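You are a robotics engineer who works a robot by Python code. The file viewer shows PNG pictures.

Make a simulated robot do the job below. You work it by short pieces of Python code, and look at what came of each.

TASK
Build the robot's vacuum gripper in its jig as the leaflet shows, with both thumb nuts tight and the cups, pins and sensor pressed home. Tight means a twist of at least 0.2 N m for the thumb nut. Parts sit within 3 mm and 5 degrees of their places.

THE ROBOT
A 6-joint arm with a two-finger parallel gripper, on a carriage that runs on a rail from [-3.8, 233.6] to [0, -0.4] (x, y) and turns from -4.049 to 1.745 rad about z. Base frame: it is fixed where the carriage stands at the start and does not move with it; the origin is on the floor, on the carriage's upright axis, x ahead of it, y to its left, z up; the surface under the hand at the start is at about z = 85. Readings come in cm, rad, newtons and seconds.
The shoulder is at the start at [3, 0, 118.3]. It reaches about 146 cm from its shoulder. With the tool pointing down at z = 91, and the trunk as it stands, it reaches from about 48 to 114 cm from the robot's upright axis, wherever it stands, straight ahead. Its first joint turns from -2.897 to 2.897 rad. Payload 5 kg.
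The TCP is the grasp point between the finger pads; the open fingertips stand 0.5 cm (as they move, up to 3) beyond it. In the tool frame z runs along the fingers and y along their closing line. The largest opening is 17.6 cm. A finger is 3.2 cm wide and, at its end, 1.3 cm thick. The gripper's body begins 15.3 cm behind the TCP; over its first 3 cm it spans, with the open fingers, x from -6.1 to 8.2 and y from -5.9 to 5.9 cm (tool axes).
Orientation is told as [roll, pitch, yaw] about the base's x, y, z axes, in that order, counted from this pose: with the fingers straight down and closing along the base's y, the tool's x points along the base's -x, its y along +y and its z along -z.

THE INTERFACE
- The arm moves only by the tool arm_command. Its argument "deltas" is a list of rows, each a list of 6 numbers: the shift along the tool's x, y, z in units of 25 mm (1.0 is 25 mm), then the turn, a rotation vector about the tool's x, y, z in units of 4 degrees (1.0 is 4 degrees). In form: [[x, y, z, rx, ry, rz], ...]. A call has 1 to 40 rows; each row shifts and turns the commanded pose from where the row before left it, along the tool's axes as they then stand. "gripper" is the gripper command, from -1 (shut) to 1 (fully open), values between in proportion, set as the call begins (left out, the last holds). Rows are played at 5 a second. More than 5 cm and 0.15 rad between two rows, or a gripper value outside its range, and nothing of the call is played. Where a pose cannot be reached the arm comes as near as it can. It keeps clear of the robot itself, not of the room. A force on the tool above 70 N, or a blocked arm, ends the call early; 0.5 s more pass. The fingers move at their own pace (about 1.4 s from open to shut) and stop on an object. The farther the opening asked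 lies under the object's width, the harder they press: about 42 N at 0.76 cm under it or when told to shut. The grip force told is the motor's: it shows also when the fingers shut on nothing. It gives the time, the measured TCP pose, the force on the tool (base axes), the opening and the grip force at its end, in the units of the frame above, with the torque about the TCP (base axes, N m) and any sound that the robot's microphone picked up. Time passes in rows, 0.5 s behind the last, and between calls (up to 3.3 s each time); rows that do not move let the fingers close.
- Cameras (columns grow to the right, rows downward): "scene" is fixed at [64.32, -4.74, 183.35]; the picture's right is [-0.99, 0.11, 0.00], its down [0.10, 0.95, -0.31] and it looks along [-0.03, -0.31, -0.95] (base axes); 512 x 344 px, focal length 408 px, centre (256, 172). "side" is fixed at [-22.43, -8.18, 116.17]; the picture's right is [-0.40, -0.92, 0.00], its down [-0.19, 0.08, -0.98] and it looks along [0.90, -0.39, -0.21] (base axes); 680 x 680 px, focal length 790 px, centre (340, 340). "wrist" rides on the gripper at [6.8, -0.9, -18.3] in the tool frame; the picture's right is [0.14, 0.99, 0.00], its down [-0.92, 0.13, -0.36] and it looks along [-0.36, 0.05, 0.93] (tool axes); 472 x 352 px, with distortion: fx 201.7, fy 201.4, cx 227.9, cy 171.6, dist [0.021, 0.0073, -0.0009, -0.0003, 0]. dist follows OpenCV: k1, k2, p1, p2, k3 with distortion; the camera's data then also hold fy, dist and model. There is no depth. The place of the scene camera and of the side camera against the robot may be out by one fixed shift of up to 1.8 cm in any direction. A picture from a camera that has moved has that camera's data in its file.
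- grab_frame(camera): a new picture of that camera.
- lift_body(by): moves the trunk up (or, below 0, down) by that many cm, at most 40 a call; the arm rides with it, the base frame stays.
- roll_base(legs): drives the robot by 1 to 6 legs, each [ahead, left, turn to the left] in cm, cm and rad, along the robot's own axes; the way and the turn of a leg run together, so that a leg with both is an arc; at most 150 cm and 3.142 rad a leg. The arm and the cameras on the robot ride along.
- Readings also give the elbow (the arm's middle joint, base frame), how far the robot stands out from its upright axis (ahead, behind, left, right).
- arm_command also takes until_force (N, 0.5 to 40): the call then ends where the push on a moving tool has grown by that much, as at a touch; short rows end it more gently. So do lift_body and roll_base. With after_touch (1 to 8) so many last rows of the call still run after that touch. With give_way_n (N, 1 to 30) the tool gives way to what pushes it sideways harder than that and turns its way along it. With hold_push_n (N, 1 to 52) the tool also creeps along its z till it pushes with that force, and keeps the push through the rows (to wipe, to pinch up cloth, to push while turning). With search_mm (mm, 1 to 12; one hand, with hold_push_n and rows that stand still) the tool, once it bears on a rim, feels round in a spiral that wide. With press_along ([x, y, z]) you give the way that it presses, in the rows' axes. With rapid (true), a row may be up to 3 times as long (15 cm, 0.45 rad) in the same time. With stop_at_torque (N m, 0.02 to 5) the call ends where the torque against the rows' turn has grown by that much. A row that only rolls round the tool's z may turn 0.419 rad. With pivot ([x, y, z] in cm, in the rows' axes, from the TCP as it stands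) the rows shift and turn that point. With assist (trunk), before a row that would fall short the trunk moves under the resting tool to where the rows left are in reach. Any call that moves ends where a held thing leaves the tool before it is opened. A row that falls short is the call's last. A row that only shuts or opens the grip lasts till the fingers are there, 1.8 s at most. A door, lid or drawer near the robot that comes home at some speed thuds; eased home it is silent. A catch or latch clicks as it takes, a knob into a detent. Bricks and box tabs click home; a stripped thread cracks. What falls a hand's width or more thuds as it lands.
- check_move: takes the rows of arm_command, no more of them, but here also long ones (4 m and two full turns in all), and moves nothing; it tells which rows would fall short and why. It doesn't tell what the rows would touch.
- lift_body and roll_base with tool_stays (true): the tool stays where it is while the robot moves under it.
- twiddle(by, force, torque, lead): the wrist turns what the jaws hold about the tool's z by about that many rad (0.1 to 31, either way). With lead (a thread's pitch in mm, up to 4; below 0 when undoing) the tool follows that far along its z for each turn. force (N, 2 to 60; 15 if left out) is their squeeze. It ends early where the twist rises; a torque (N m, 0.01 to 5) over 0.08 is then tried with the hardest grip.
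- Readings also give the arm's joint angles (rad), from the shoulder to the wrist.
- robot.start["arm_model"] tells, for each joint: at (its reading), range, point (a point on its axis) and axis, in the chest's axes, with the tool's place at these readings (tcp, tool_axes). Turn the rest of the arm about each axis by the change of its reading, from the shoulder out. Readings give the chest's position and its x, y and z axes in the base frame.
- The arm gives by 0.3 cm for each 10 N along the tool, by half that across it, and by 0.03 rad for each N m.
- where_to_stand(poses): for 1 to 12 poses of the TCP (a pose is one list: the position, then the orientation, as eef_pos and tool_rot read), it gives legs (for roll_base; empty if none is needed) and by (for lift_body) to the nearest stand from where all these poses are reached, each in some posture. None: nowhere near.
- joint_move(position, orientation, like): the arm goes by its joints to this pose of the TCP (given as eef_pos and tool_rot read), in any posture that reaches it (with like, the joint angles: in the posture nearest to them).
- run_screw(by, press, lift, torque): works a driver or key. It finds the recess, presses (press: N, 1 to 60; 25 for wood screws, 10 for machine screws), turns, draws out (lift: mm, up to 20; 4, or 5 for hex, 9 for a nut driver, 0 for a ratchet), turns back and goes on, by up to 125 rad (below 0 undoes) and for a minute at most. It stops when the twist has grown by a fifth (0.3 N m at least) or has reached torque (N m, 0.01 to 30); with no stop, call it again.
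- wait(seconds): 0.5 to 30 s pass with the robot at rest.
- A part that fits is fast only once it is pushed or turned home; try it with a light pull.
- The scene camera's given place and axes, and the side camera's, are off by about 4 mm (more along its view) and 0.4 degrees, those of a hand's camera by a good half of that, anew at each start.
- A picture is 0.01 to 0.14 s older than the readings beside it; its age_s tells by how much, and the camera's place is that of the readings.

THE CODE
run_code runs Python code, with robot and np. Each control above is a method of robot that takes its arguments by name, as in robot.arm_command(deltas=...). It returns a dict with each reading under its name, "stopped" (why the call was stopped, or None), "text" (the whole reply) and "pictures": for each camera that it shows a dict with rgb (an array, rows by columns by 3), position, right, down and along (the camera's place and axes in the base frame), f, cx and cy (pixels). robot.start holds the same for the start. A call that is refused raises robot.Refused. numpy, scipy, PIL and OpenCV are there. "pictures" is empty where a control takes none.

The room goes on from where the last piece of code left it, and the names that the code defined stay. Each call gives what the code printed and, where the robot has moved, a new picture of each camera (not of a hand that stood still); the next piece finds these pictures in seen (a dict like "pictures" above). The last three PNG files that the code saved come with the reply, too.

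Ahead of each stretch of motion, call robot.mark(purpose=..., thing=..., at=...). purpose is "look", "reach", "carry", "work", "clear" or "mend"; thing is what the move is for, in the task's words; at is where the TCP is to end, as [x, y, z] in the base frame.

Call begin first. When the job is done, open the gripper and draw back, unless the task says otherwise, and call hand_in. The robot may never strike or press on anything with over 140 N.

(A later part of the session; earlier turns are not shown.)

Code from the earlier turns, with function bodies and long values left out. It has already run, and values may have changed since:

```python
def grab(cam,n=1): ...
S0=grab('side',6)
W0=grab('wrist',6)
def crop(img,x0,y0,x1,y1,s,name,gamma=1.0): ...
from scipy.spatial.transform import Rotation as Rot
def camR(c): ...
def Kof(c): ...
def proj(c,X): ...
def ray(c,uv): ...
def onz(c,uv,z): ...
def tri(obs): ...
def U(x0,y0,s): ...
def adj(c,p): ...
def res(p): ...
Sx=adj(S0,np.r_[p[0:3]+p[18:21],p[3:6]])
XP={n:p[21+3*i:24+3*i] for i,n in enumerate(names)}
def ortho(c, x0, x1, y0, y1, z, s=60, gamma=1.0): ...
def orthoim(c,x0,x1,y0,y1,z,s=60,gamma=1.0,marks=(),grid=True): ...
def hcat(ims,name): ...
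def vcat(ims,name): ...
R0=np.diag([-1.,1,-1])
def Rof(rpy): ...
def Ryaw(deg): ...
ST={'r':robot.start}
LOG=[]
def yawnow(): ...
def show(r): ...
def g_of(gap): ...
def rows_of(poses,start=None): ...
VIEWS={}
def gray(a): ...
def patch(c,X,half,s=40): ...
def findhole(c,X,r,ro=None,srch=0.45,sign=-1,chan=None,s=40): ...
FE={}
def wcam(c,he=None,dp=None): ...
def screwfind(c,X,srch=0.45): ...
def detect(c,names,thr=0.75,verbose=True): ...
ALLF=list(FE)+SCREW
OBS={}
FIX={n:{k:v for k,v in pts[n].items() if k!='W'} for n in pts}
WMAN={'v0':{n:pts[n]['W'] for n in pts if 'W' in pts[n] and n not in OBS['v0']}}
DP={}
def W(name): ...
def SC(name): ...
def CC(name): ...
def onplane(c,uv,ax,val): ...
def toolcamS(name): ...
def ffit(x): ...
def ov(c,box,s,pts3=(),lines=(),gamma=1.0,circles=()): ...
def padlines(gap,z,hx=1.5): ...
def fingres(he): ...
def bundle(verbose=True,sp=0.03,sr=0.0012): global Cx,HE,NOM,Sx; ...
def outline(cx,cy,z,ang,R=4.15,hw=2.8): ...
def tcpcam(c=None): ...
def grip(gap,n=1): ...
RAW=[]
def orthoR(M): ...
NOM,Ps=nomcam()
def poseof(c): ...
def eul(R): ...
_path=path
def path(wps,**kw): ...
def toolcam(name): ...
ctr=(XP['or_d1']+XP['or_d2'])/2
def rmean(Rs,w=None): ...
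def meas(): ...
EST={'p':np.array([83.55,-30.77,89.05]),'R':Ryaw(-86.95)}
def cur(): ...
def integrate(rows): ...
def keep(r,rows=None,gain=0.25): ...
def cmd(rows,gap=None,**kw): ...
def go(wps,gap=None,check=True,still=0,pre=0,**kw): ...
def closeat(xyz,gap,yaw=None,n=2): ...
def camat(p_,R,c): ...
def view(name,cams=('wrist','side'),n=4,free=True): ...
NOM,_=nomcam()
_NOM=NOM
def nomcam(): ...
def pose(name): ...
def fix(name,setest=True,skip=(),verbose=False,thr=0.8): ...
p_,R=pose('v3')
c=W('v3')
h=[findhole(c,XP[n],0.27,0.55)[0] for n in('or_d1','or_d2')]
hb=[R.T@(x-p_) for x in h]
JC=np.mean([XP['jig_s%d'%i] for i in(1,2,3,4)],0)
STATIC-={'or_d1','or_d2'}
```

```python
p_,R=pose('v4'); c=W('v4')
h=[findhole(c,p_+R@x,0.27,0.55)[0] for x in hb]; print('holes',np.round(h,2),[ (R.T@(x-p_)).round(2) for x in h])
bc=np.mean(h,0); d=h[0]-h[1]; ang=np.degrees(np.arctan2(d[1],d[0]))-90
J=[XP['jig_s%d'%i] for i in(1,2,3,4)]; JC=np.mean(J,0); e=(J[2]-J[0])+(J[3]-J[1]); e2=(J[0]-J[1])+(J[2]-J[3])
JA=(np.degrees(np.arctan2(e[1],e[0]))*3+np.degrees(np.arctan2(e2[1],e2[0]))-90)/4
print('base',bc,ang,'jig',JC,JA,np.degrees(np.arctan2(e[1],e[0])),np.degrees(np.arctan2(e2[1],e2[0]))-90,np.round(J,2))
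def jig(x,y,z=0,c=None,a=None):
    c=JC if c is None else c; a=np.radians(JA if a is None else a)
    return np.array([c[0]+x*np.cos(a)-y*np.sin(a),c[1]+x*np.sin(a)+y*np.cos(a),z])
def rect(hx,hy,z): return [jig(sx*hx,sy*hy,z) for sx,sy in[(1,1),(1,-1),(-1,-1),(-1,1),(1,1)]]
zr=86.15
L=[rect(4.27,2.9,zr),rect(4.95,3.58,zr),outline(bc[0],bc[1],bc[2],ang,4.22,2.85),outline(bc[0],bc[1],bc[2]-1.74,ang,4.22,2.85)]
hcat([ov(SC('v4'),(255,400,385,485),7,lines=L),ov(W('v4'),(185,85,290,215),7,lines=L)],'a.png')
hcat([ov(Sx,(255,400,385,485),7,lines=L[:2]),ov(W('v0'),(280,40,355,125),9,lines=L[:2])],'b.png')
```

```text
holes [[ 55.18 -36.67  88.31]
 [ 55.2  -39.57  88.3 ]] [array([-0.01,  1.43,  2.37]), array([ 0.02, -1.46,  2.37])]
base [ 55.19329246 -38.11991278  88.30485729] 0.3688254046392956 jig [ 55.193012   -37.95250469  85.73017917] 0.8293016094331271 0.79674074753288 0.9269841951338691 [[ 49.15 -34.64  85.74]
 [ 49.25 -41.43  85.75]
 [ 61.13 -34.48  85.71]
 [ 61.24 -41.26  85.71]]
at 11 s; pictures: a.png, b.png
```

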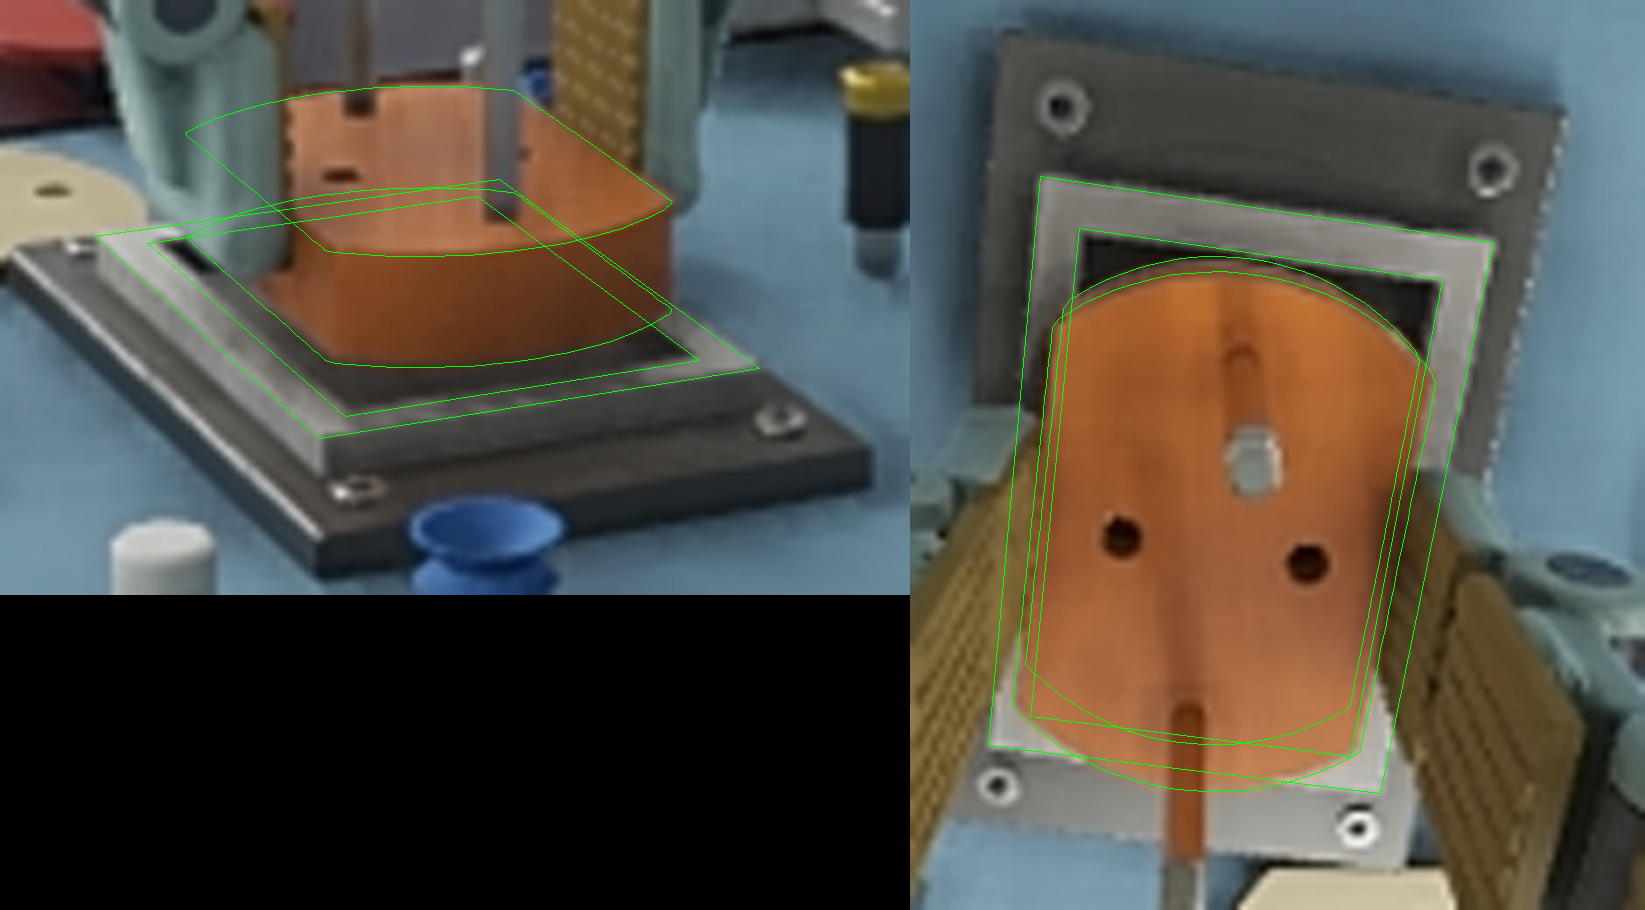

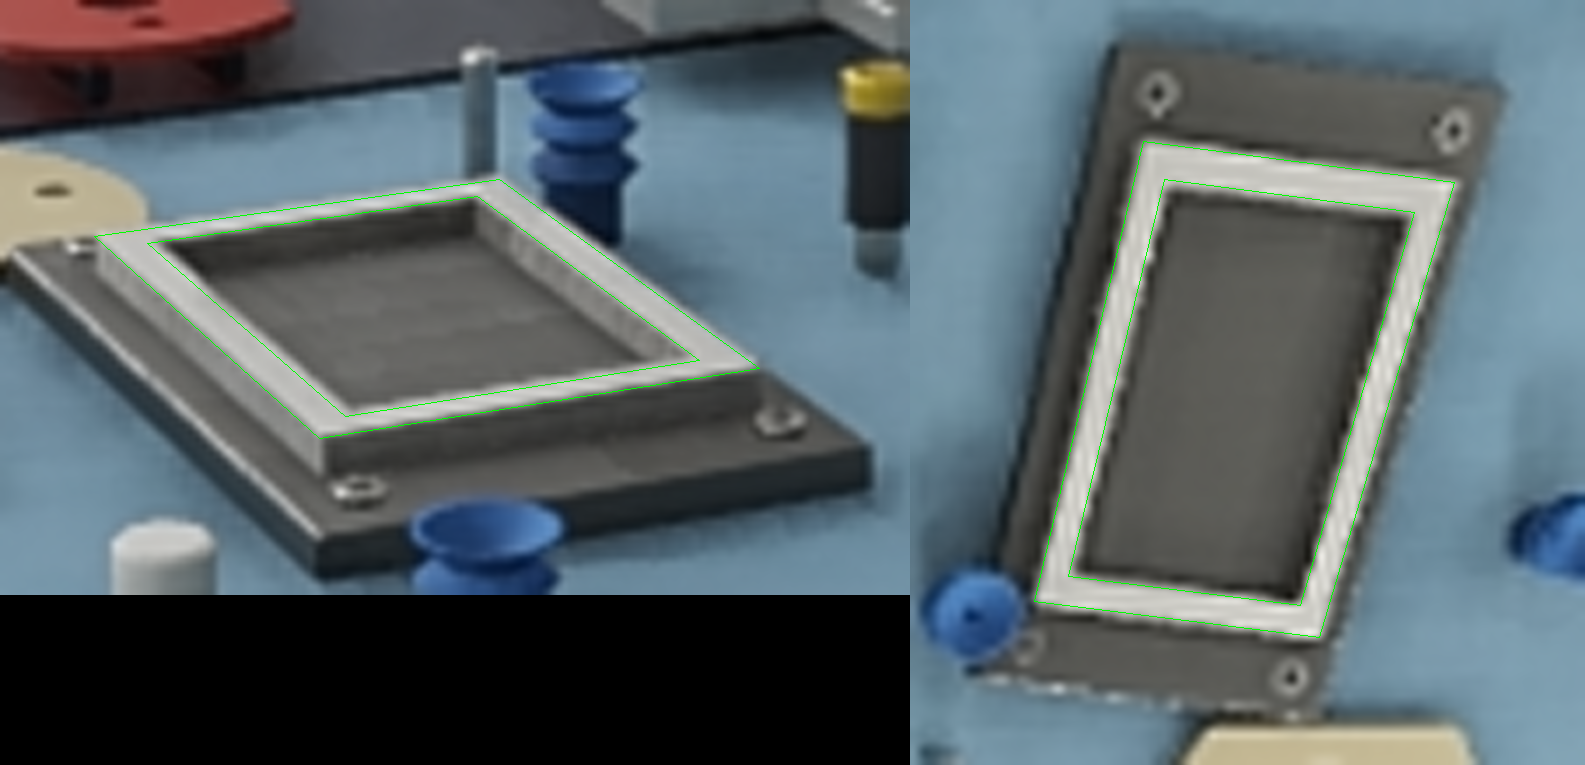

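```python
def lower(xy,z1,z2,force=5,step=0.2,yaw=None,fast=0.5,**kw):
    """to xy while sinking to z1, then straight down to z2 in short rows, ending at a touch"""
    p_,R=cur(); Q=R if yaw is None else Ryaw(yaw); poses=[]
    a=np.array([xy[0],xy[1],z1]); n=max(1,int(np.ceil(np.linalg.norm(a-p_)/fast)))
    rv=Rot.from_matrix(Q@R.T).as_rotvec()
    for k in range(1,n+1):
        f=min(1,k/max(1,n-1)) if n>2 else k/n
        q=p_+(a-p_)*f; q[2]=p_[2]+(z1-p_[2])*k/n
        poses.append((q,Rot.from_rotvec(rv*f).as_matrix()@R))
    m=max(1,int(np.ceil((z1-z2)/step)))
    for k in range(1,m+1): poses.append((np.array([xy[0],xy[1],z1+(z2-z1)*k/m]),Q))
    return cmd(rows_of(poses),until_force=force,**kw)
p_,R=cur()
r=lower(p_[:2]+(JC-bc)[:2],p_[2]-0.15,p_[2]-1.35,force=6,step=0.17)
v=view('v5',free=False); fix('v5',setest=False)
p_,R=pose('v5'); c=W('v5')
h=[findhole(c,p_+R@x,0.27,0.55)[0] for x in hb]; print('holes',np.round(h,2),[ (R.T@(x-p_)).round(2) for x in h])
L=[rect(4.27,2.9,zr),rect(4.95,3.58,zr),outline(JC[0],JC[1],87.29,JA,4.22,2.85)]
hcat([ov(SC('v5'),(255,400,385,485),7,lines=L),ov(W('v5'),(185,85,290,215),7,lines=L)],'a.png')
```

```text
t=13.2 est=[55.3, -37.92, 89.69] [0.07, -0.21, 0.76] meas=[55.3, -37.92, 89.69] [0.07, -0.21, 0.76] F=[-1.0, -1.6, -3.3] T=[-0.19, 0.02, 0.06] gap=5.58 gf=37.4 stopped=stopped in row 9: the force on the tool changed by as much as was asked; the commanded pose now lies on the row's line, as far along as the tool got
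     {'stopped in row 9': "the force on the tool changed by as much as was asked; the commanded pose now lies on the row's line, as far along as the tool got"}
fix v5 12 features; tcp [ 55.2  -37.91  89.65] [ 0.08 -0.15  0.79] est was [ 55.3  -37.92  89.69]
holes [[ 55.2  -36.47  87.28]
 [ 55.21 -39.37  87.27]] [array([-0.01,  1.44,  2.37]), array([ 0.01, -1.46,  2.37])]
at 13 s; pictures: scene, wrist, side, a.png
```

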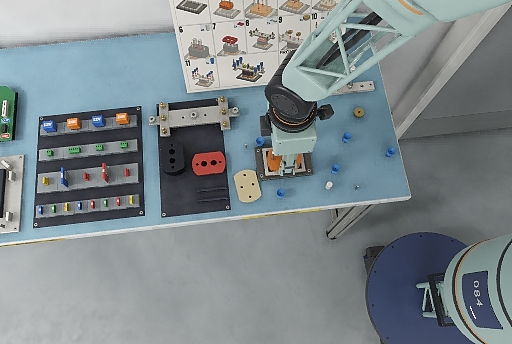

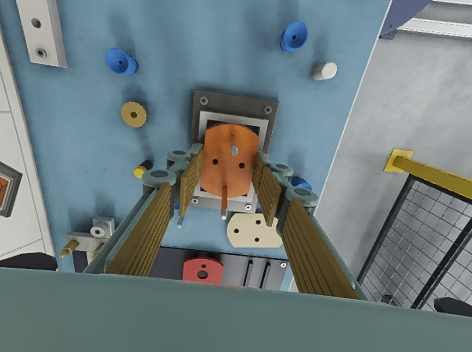

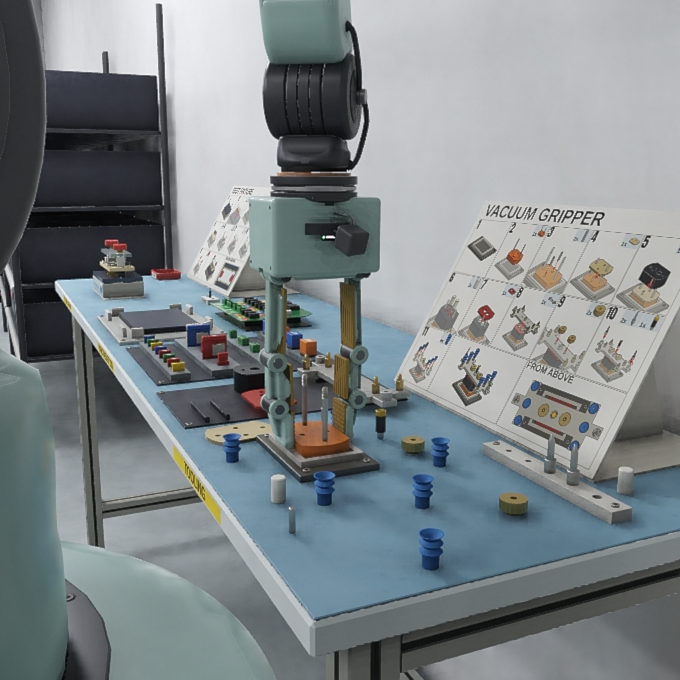

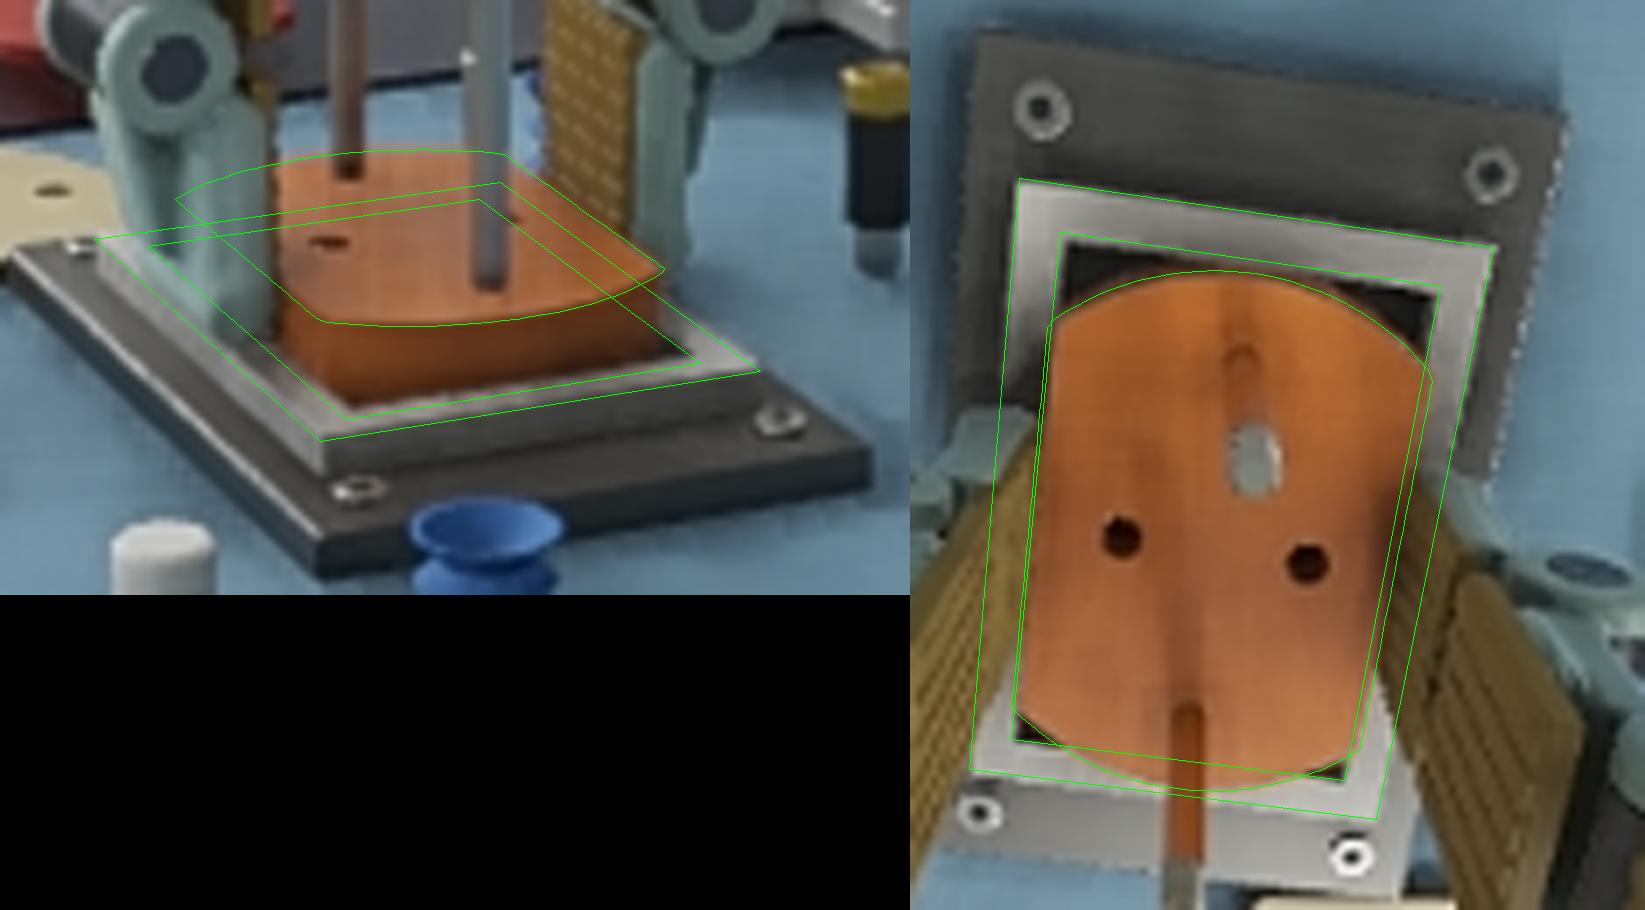

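```python
EST['p']=pose('v5')[0]; EST['R']=rmean([EST['R'],Ryaw(0.9)])
p_,R=cur()
robot.mark(purpose='clear',thing='orange base plate',at=[p_[0],p_[1],96.8])
r=go([(p_[0],p_[1],96.8,0.85)],gap=7.0,pre=2,v=14)
D1=XP['dow1']; print(D1)
robot.mark(purpose='reach',thing='first dowel pin',at=[D1[0],D1[1],89.0])
r=go([(D1[0],D1[1],96.8,0.85),(D1[0],D1[1],91.0,0.85)],gap=1.8,v=16,blend=3.5)
v=view('v6',('wrist','side')); fix('v6',verbose=True)
hcat([ov(SC('v6'),(280,350,380,470),7,pts3=[XP['dow1']]),ov(W('v6'),(180,100,280,220),7,pts3=[XP['dow1']])],'a.png')
```

```text
t=15.4 est=[55.2, -37.9, 96.78] [0.02, -0.04, 0.84] meas=[55.2, -37.86, 96.73] [0.09, -0.18, 0.82] F=[0.1, 0.3, 0.2] T=[0.01, 0.04, -0.05] gap=6.98 gf=0.1 stopped=None
[ 64.27183546 -42.74280105  87.07177034]
t=17.5 est=[64.32, -42.7, 90.98] [0.05, -0.02, 0.84] meas=[64.47, -42.56, 90.94] [0.2, -0.08, 0.83] F=[0.9, -0.7, 0.7] T=[0.03, 0.0, 0.04] gap=1.83 gf=0.0 stopped=None
rms 0.5 fing 0.83 HE [-1.309e-01 -7.560e-02 -2.210e-02  2.400e-03 -1.000e-04 -3.000e-04] +- [0.0359 0.0318 0.0446 0.0013 0.0013 0.0013]
DP {'v5': [-0.0681, -0.0107, -0.0381, -0.0001, 0.001, 0.0006], 'v6': [-0.0246, 0.0432, -0.0171, 0.0011, 0.0005, -0.0002]}
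fix v6 13 features; tcp [ 64.36 -42.56  90.94] [ 0.19 -0.02  0.83] est was [ 64.32 -42.7   90.98]
at 17 s; pictures: scene, wrist, side, a.png
```

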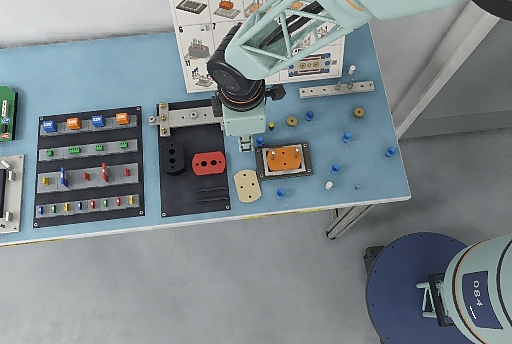

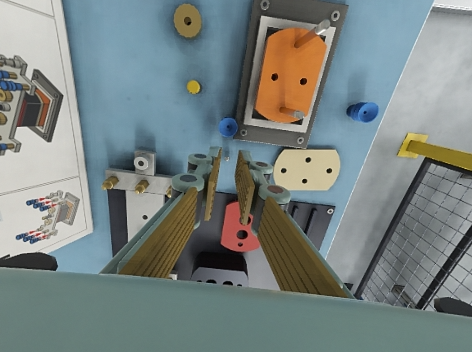

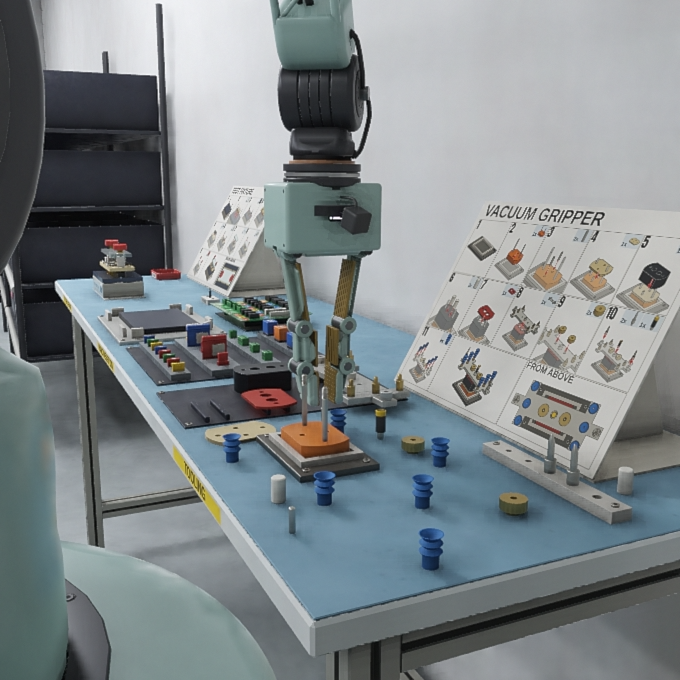

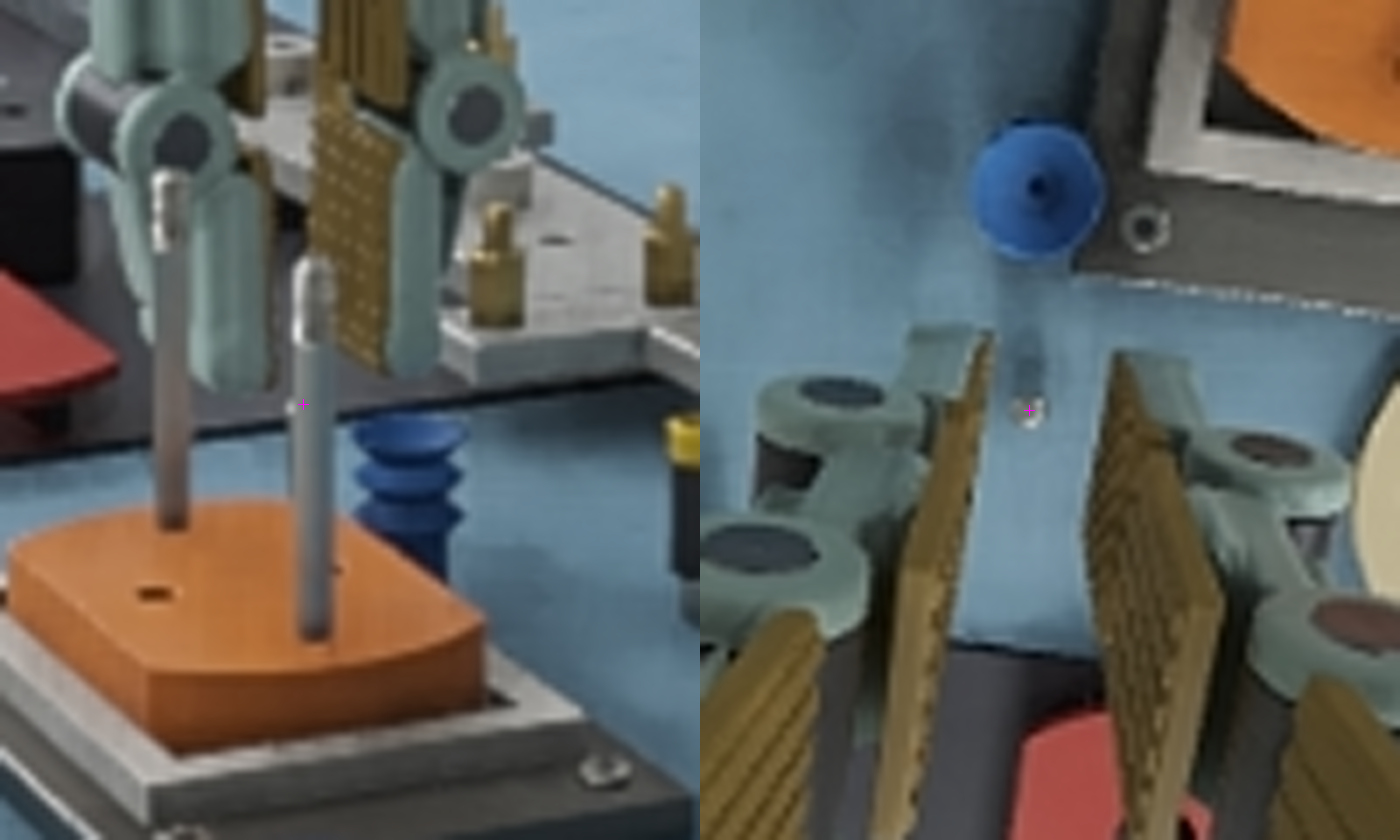

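```python
def totool(name,X):
    p_,R=pose(name); return (np.asarray(X)-p_)@R
def fromtool(name,x):
    p_,R=pose(name); return p_+np.asarray(x)@R.T
us=U(280,350,7); uw=U(180,100,7)
for a,b in[((272,388),(293,331)),((385,372),(415,353))]:
    X,e=tri([(SC('v6'),us(*a)),(W('v6'),uw(*b))]); print(totool('v6',X).round(2),e)
print(onz(W('v6'),uw(329,411),XP['dow1'][2]),XP['dow1'])
# table height and dowel size from the side picture
crop(S0['rgb'],275,495,310,540,20,'a.png')
XP['b_d1']=jig(0,1.44,87.28); XP['b_d2']=jig(0,-1.44,87.28)
for n in('b_d1','b_d2'):
    FE[n]=(0.27,0.55); ALLF.append(n); STATIC.add(n); print(n,findhole(W('v6'),XP[n],0.27,0.55),XP[n])
ov(W('v6'),(210,140,250,175),24,pts3=[XP['dow1']],circles=[(XP['dow1'],0.25)]).save('b.png')
```

```text
[ 1.05 -0.16  3.39] [array([7.3, 0.8]), array([6.69, 4.39])]
[2.04 0.1  2.49] [array([-7.51, -1.62]), array([-6.96, -5.27])]
[[ 64.29803695 -42.75499209  87.07789522]] [ 64.28367142 -42.75427484  87.07789522]
b_d1 (array([ 55.19521348, -36.49509692,  87.28      ]), array([302.8426985 ,  81.06614969]), 0.8711354732513428) [ 55.17217011 -36.51265553  87.28      ]
b_d2 (array([ 55.2330123 , -39.39632373,  87.28      ]), array([274.11995326,  76.71050534]), 0.8867754340171814) [ 55.2138539  -39.39235386  87.28      ]
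at 17 s; pictures: a.png, b.png
```

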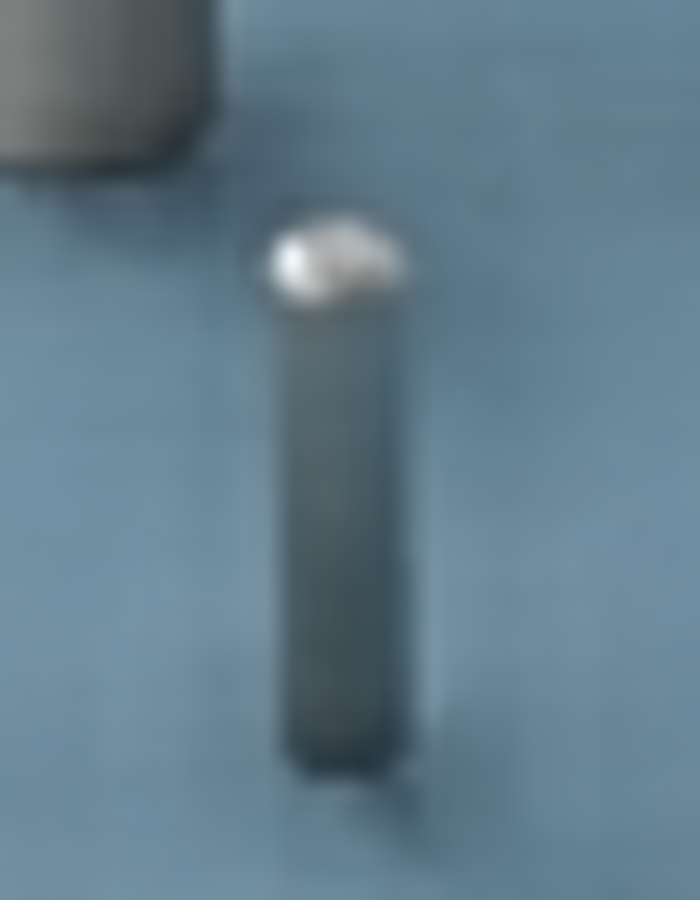

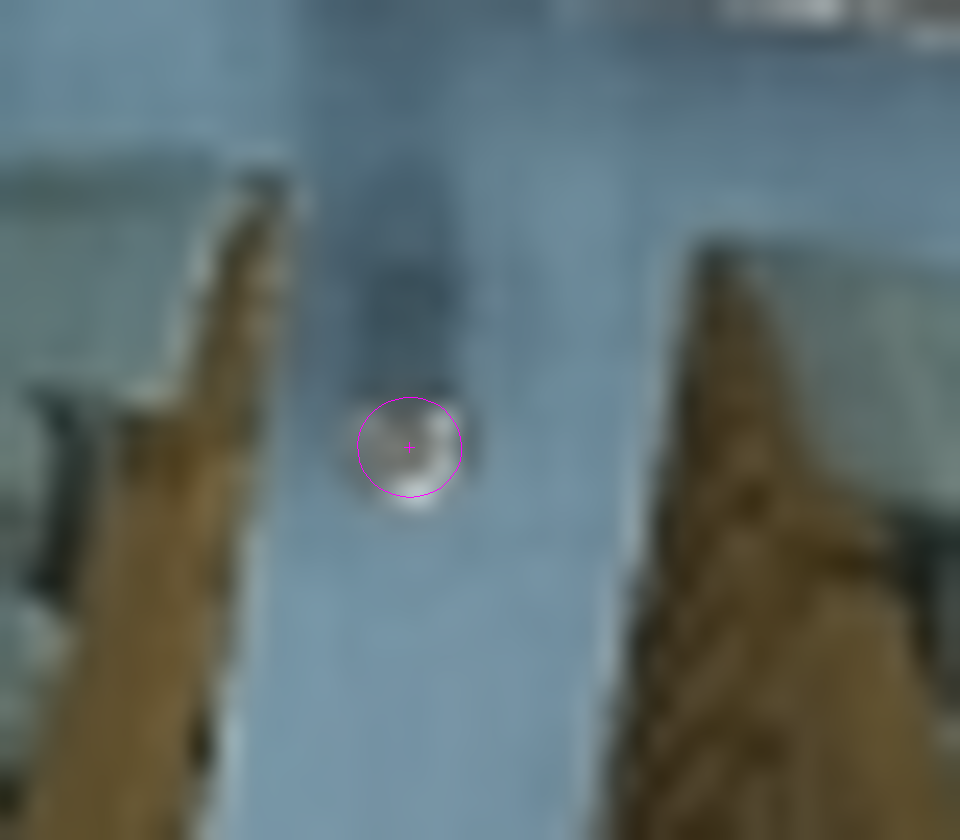

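```python
for a,b in[((385,372),(293,331)),((272,388),(415,353))]:
    X,e=tri([(SC('v6'),us(*a)),(W('v6'),uw(*b))]); print(totool('v6',X).round(2),e)
uu=U(275,495,20)
top=onplane(Sx,uu(340,250),0,XP['dow2'][0]); bot=onplane(Sx,uu(345,750),0,XP['dow2'][0]); print(XP['dow2'],top,bot,XP['cream_h1'],XP['mat_s1'])
OBS['v6'].update({n:findhole(W('v6'),XP[n],0.27,0.55)[1] for n in('b_d1','b_d2')})
FIX['b_d1']={'S':us(153,594)}
WMAN['v6']={'dow1':U(210,140,24)(409,450)}
for n,x in zip(('b_d1','b_d2'),hb): OBS['v5'][n]=findhole(W('v5'),XP[n],0.27,0.55)[1]
bundle(sp=0.055); print(XP['b_d1'],XP['b_d2'],XP['dow1'],pose('v6')[0])
```

```text
[ 1.58 -1.02  2.94] [array([-0.53, -0.07]), array([-0.51, -0.35])]
[1.44 0.96 3.04] [array([ 0.  , -0.01]), array([-0.02, -0.01])]
[ 38.12948015 -29.09340511  87.20158347] [ 38.12948015 -29.08947818  87.18351101] [ 38.12948015 -29.08774401  84.87512634] [ 65.32626704 -35.29772087  85.23075469] [ 70.22766685 -27.49127841  85.22412247]
rms 0.49 fing 0.83 HE [-1.307e-01 -7.590e-02 -2.210e-02  2.400e-03 -1.000e-04 -3.000e-04] +- [0.0359 0.0317 0.0446 0.0013 0.0013 0.0013]
DP {'v5': [-0.0686, -0.0135, -0.039, -0.0, 0.001, 0.0007], 'v6': [-0.0242, 0.0466, -0.016, 0.001, 0.0005, -0.0002]}
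[ 55.19892346 -36.4986211   87.31371431] [ 55.23082171 -39.38712913  87.25315968] [ 64.29121853 -42.75554457  87.07619922] [ 64.36044657 -42.56254103  90.94146313]
at 17 s; pictures: none, as the robot has not moved
```

```python
EST['p']=pose('v6')[0]
D1=XP['dow1']
r=go([(D1[0],D1[1],89.22,0.85)],gap=1.3,v=6)
v=view('v7'); fix('v7')
print(totool('v7',XP['dow1']))
hcat([ov(SC('v7'),(280,350,380,470),7,pts3=[XP['dow1']]),ov(W('v7'),(205,135,255,195),14,circles=[(XP['dow1'],0.28)],lines=[fromtool('v7',np.array(l)) for l in padlines(ST['r']['finger_gap'],2.93)])],'a.png')
```

```text
t=18.9 est=[64.29, -42.76, 89.23] [0.04, -0.05, 0.84] meas=[64.27, -42.78, 89.26] [0.15, -0.2, 0.81] F=[0.2, -0.3, -0.2] T=[0.03, -0.05, 0.03] gap=1.33 gf=0.0 stopped=None
fix v7 15 features; tcp [ 64.18 -42.79  89.31] [ 0.1  -0.08  0.84] est was [ 64.29 -42.76  89.23]
[-0.12393738  0.0339695   2.24238427]
at 19 s; pictures: scene, wrist, side, a.png
```

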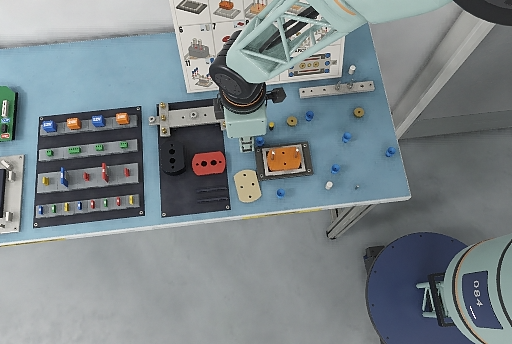

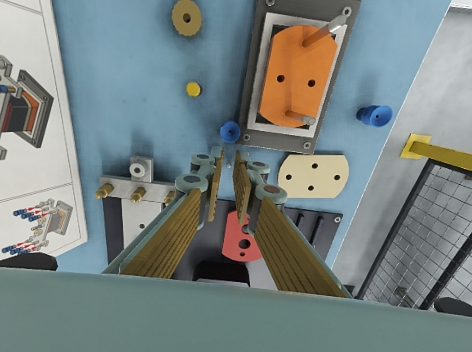

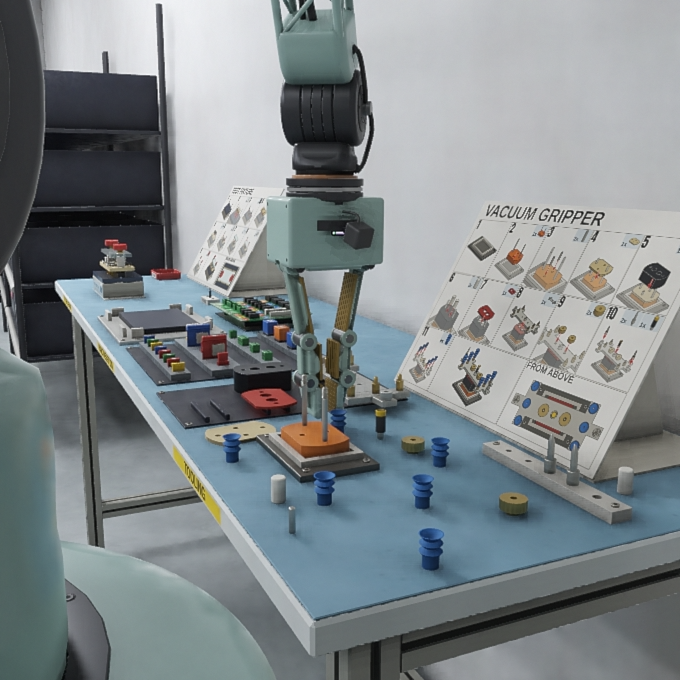

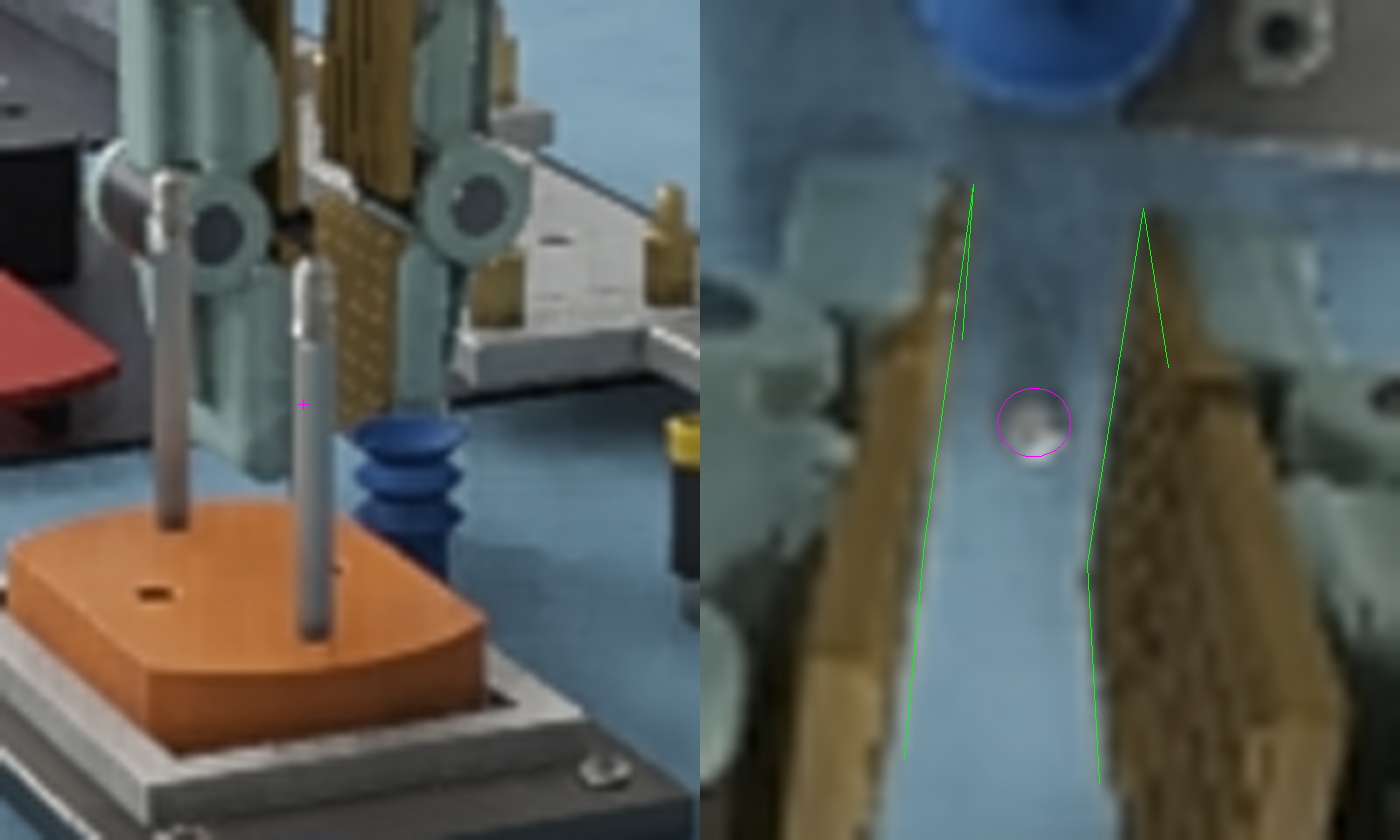

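```python
r=closeat([XP['dow1'][0],XP['dow1'][1]-0.02,89.25],0,n=2)
v=view('v8'); fix('v8')
a=ov(W('v8'),(205,135,255,195),14,circles=[(XP['dow1'],0.28)],lines=[fromtool('v8',np.array(l)) for l in padlines(ST['r']['finger_gap'],2.87)])
print('dowel in tool',totool('v8',XP['dow1']))
assert 0.3<ST['r']['finger_gap']<0.7
p_,R=cur(); H=XP['b_d2']
robot.mark(purpose='carry',thing='first dowel pin into the base plate',at=[H[0],H[1],90.5])
r=go([(p_[0],p_[1],98.6,0.85),(H[0],H[1],98.6,0.85),(H[0],H[1],92.1,0.85)],v=16,blend=3.0)
v=view('v9'); fix('v9',skip=('b_d2',))
dt=totool('v8',XP['dow1']); top=fromtool('v9',dt); bot=top-[0,0,2.27]; print(top,bot,XP['b_d2'])
hcat([a,ov(W('v9'),(205,135,255,195),14,circles=[(top,0.28),(XP['b_d2'],0.3)])],'a.png')
ov(SC('v9'),(290,385,350,450),14,circles=[(bot,0.28),(XP['b_d2'],0.3)]).save('b.png')
```

```text
t=19.5 est=[64.32, -42.76, 89.25] [0.09, -0.05, 0.84] meas=[64.37, -42.73, 89.24] [0.24, -0.07, 0.83] F=[0.0, 0.5, 0.0] T=[0.0, 0.02, 0.0] gap=0.55 gf=38.8 stopped=None
     {'mean force': [0.12, -0.09, 0.7]}
fix v8 15 features; tcp [ 64.34 -42.81  89.23] [ 0.14 -0.05  0.84] est was [ 64.32 -42.76  89.25]
dowel in tool [0.03467301 0.06672054 2.15918887]
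t=22.2 est=[55.25, -39.38, 92.1] [0.03, 0.08, 0.84] meas=[55.27, -39.41, 92.1] [0.13, 0.34, 0.82] F=[-1.0, 0.0, 0.0] T=[-0.02, 0.03, -0.03] gap=0.55 gf=39.3 stopped=None
fix v9 8 features; tcp [ 55.25 -39.36  92.07] [0.08 0.25 0.86] est was [ 55.25 -39.38  92.1 ]
[ 55.20827334 -39.29415692  89.91765697] [ 55.20827334 -39.29415692  87.64765697] [ 55.24703473 -39.38008988  87.25776444]
at 22 s; pictures: scene, wrist, side, a.png, b.png
```

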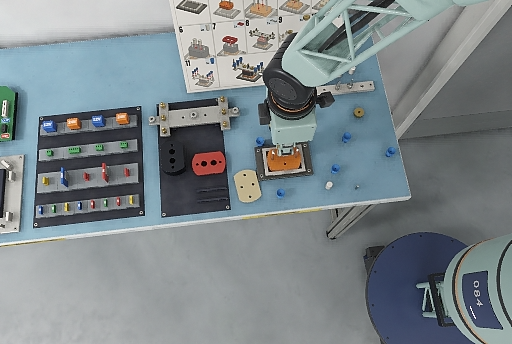

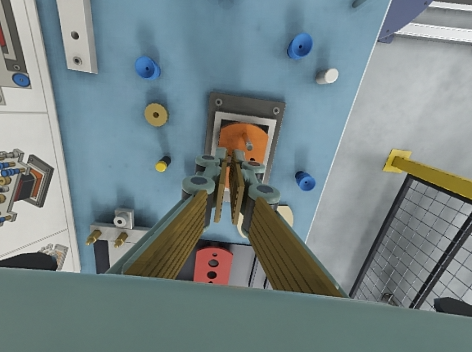

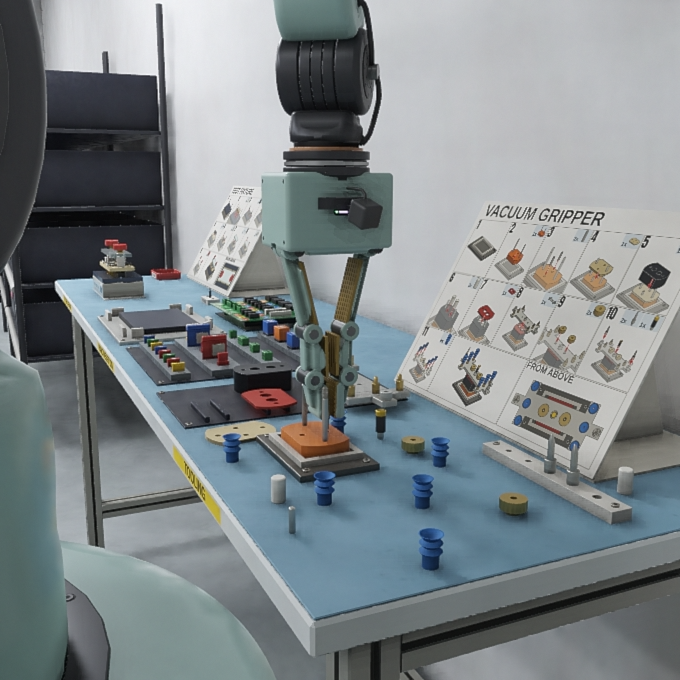

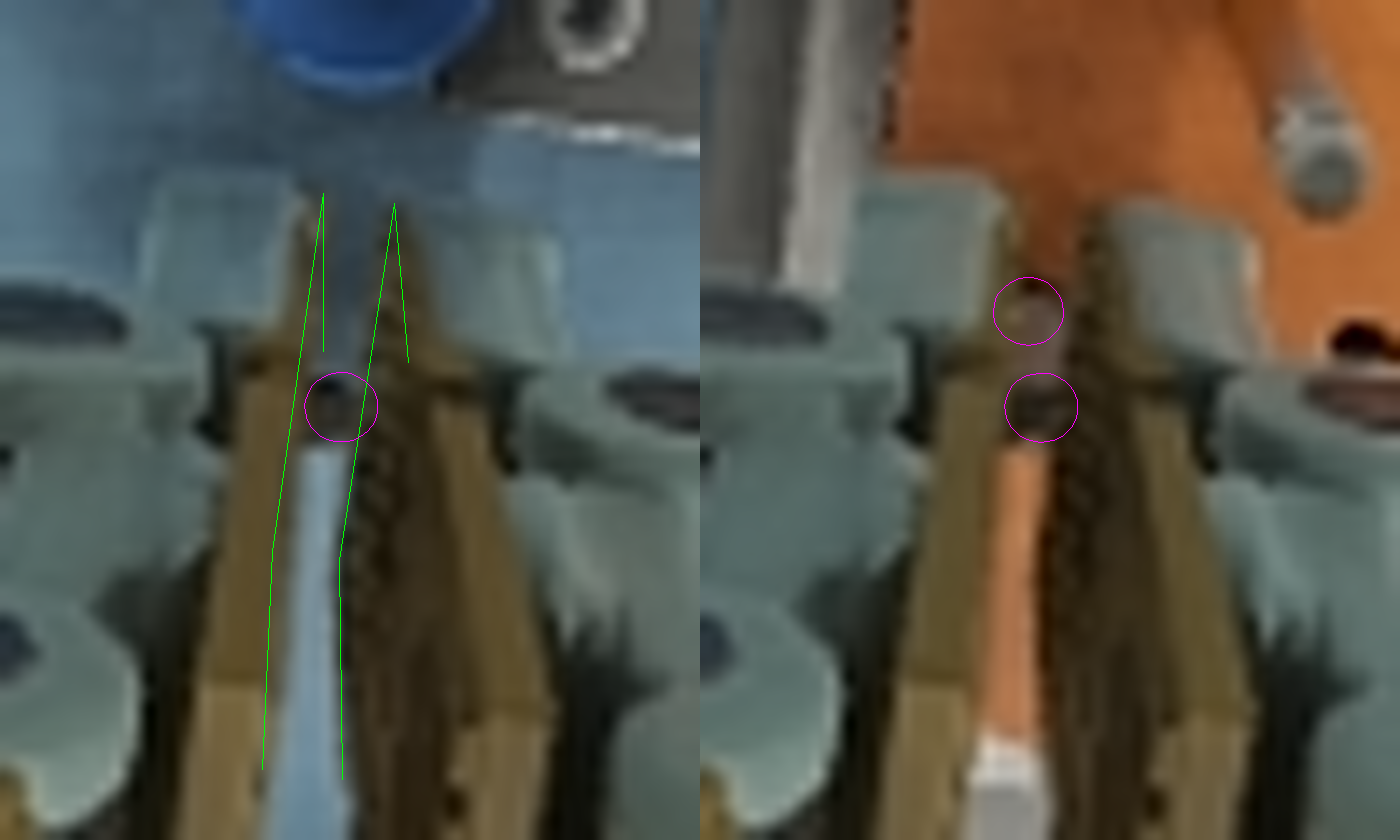

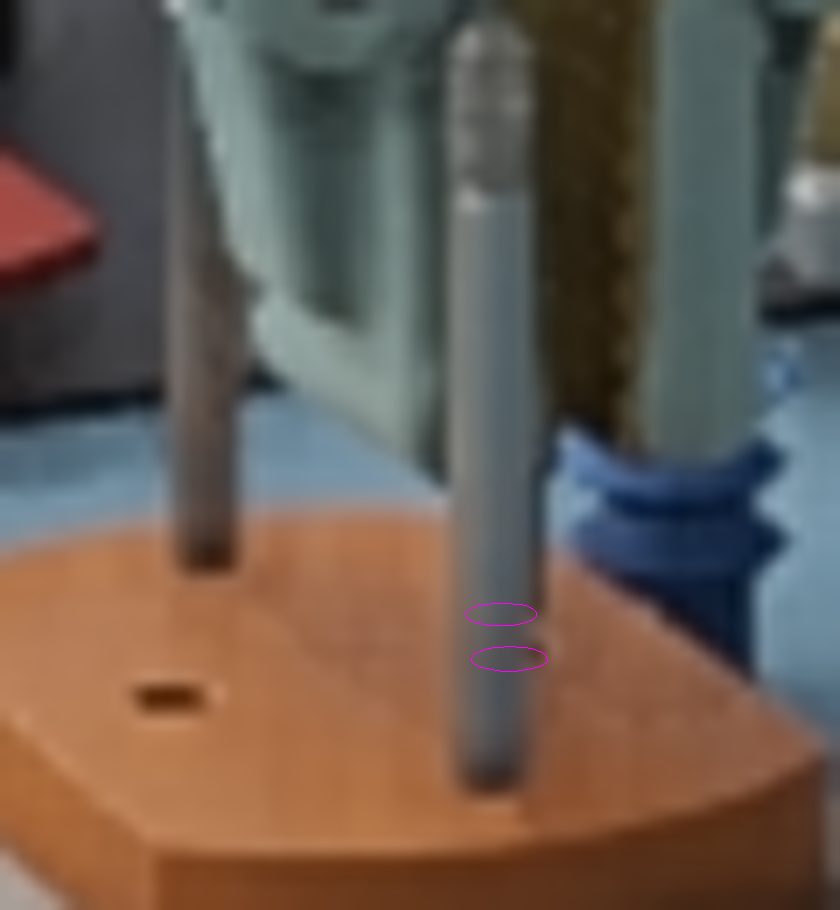

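```python
H=XP['b_d2']; p_,R=cur()
r=lower(H[:2],p_[2]-0.2,p_[2]-1.85,force=8,step=0.15)
v=view('v10',free=False); fix('v10',skip=('b_d2',),setest=False)
print('depth',XP['b_d2'][2]-(pose('v10')[0][2]-(89.23-84.88)))
hcat([ov(W('v10'),(205,135,255,195),14),ov(SC('v10'),(290,385,350,450),13)],'a.png')
```

```text
t=24.8 est=[55.07, -39.47, 91.03] [0.02, 0.06, 0.79] meas=[55.07, -39.47, 91.03] [0.02, 0.06, 0.79] F=[-0.3, 1.0, 0.7] T=[0.06, -0.02, 0.02] gap=0.55 gf=39.1 stopped=stopped in row 10: the force on the tool changed by as much as was asked; the commanded pose now lies on the row's line, as far along as the tool got
     {'stopped in row 10': "the force on the tool changed by as much as was asked; the commanded pose now lies on the row's line, as far along as the tool got"}
fix v10 8 features; tcp [ 55.16 -39.43  91.06] [ 0.04 -0.02  0.86] est was [ 55.07 -39.47  91.03]
depth 0.5385643748185913
at 25 s; pictures: scene, wrist, side, a.png
```

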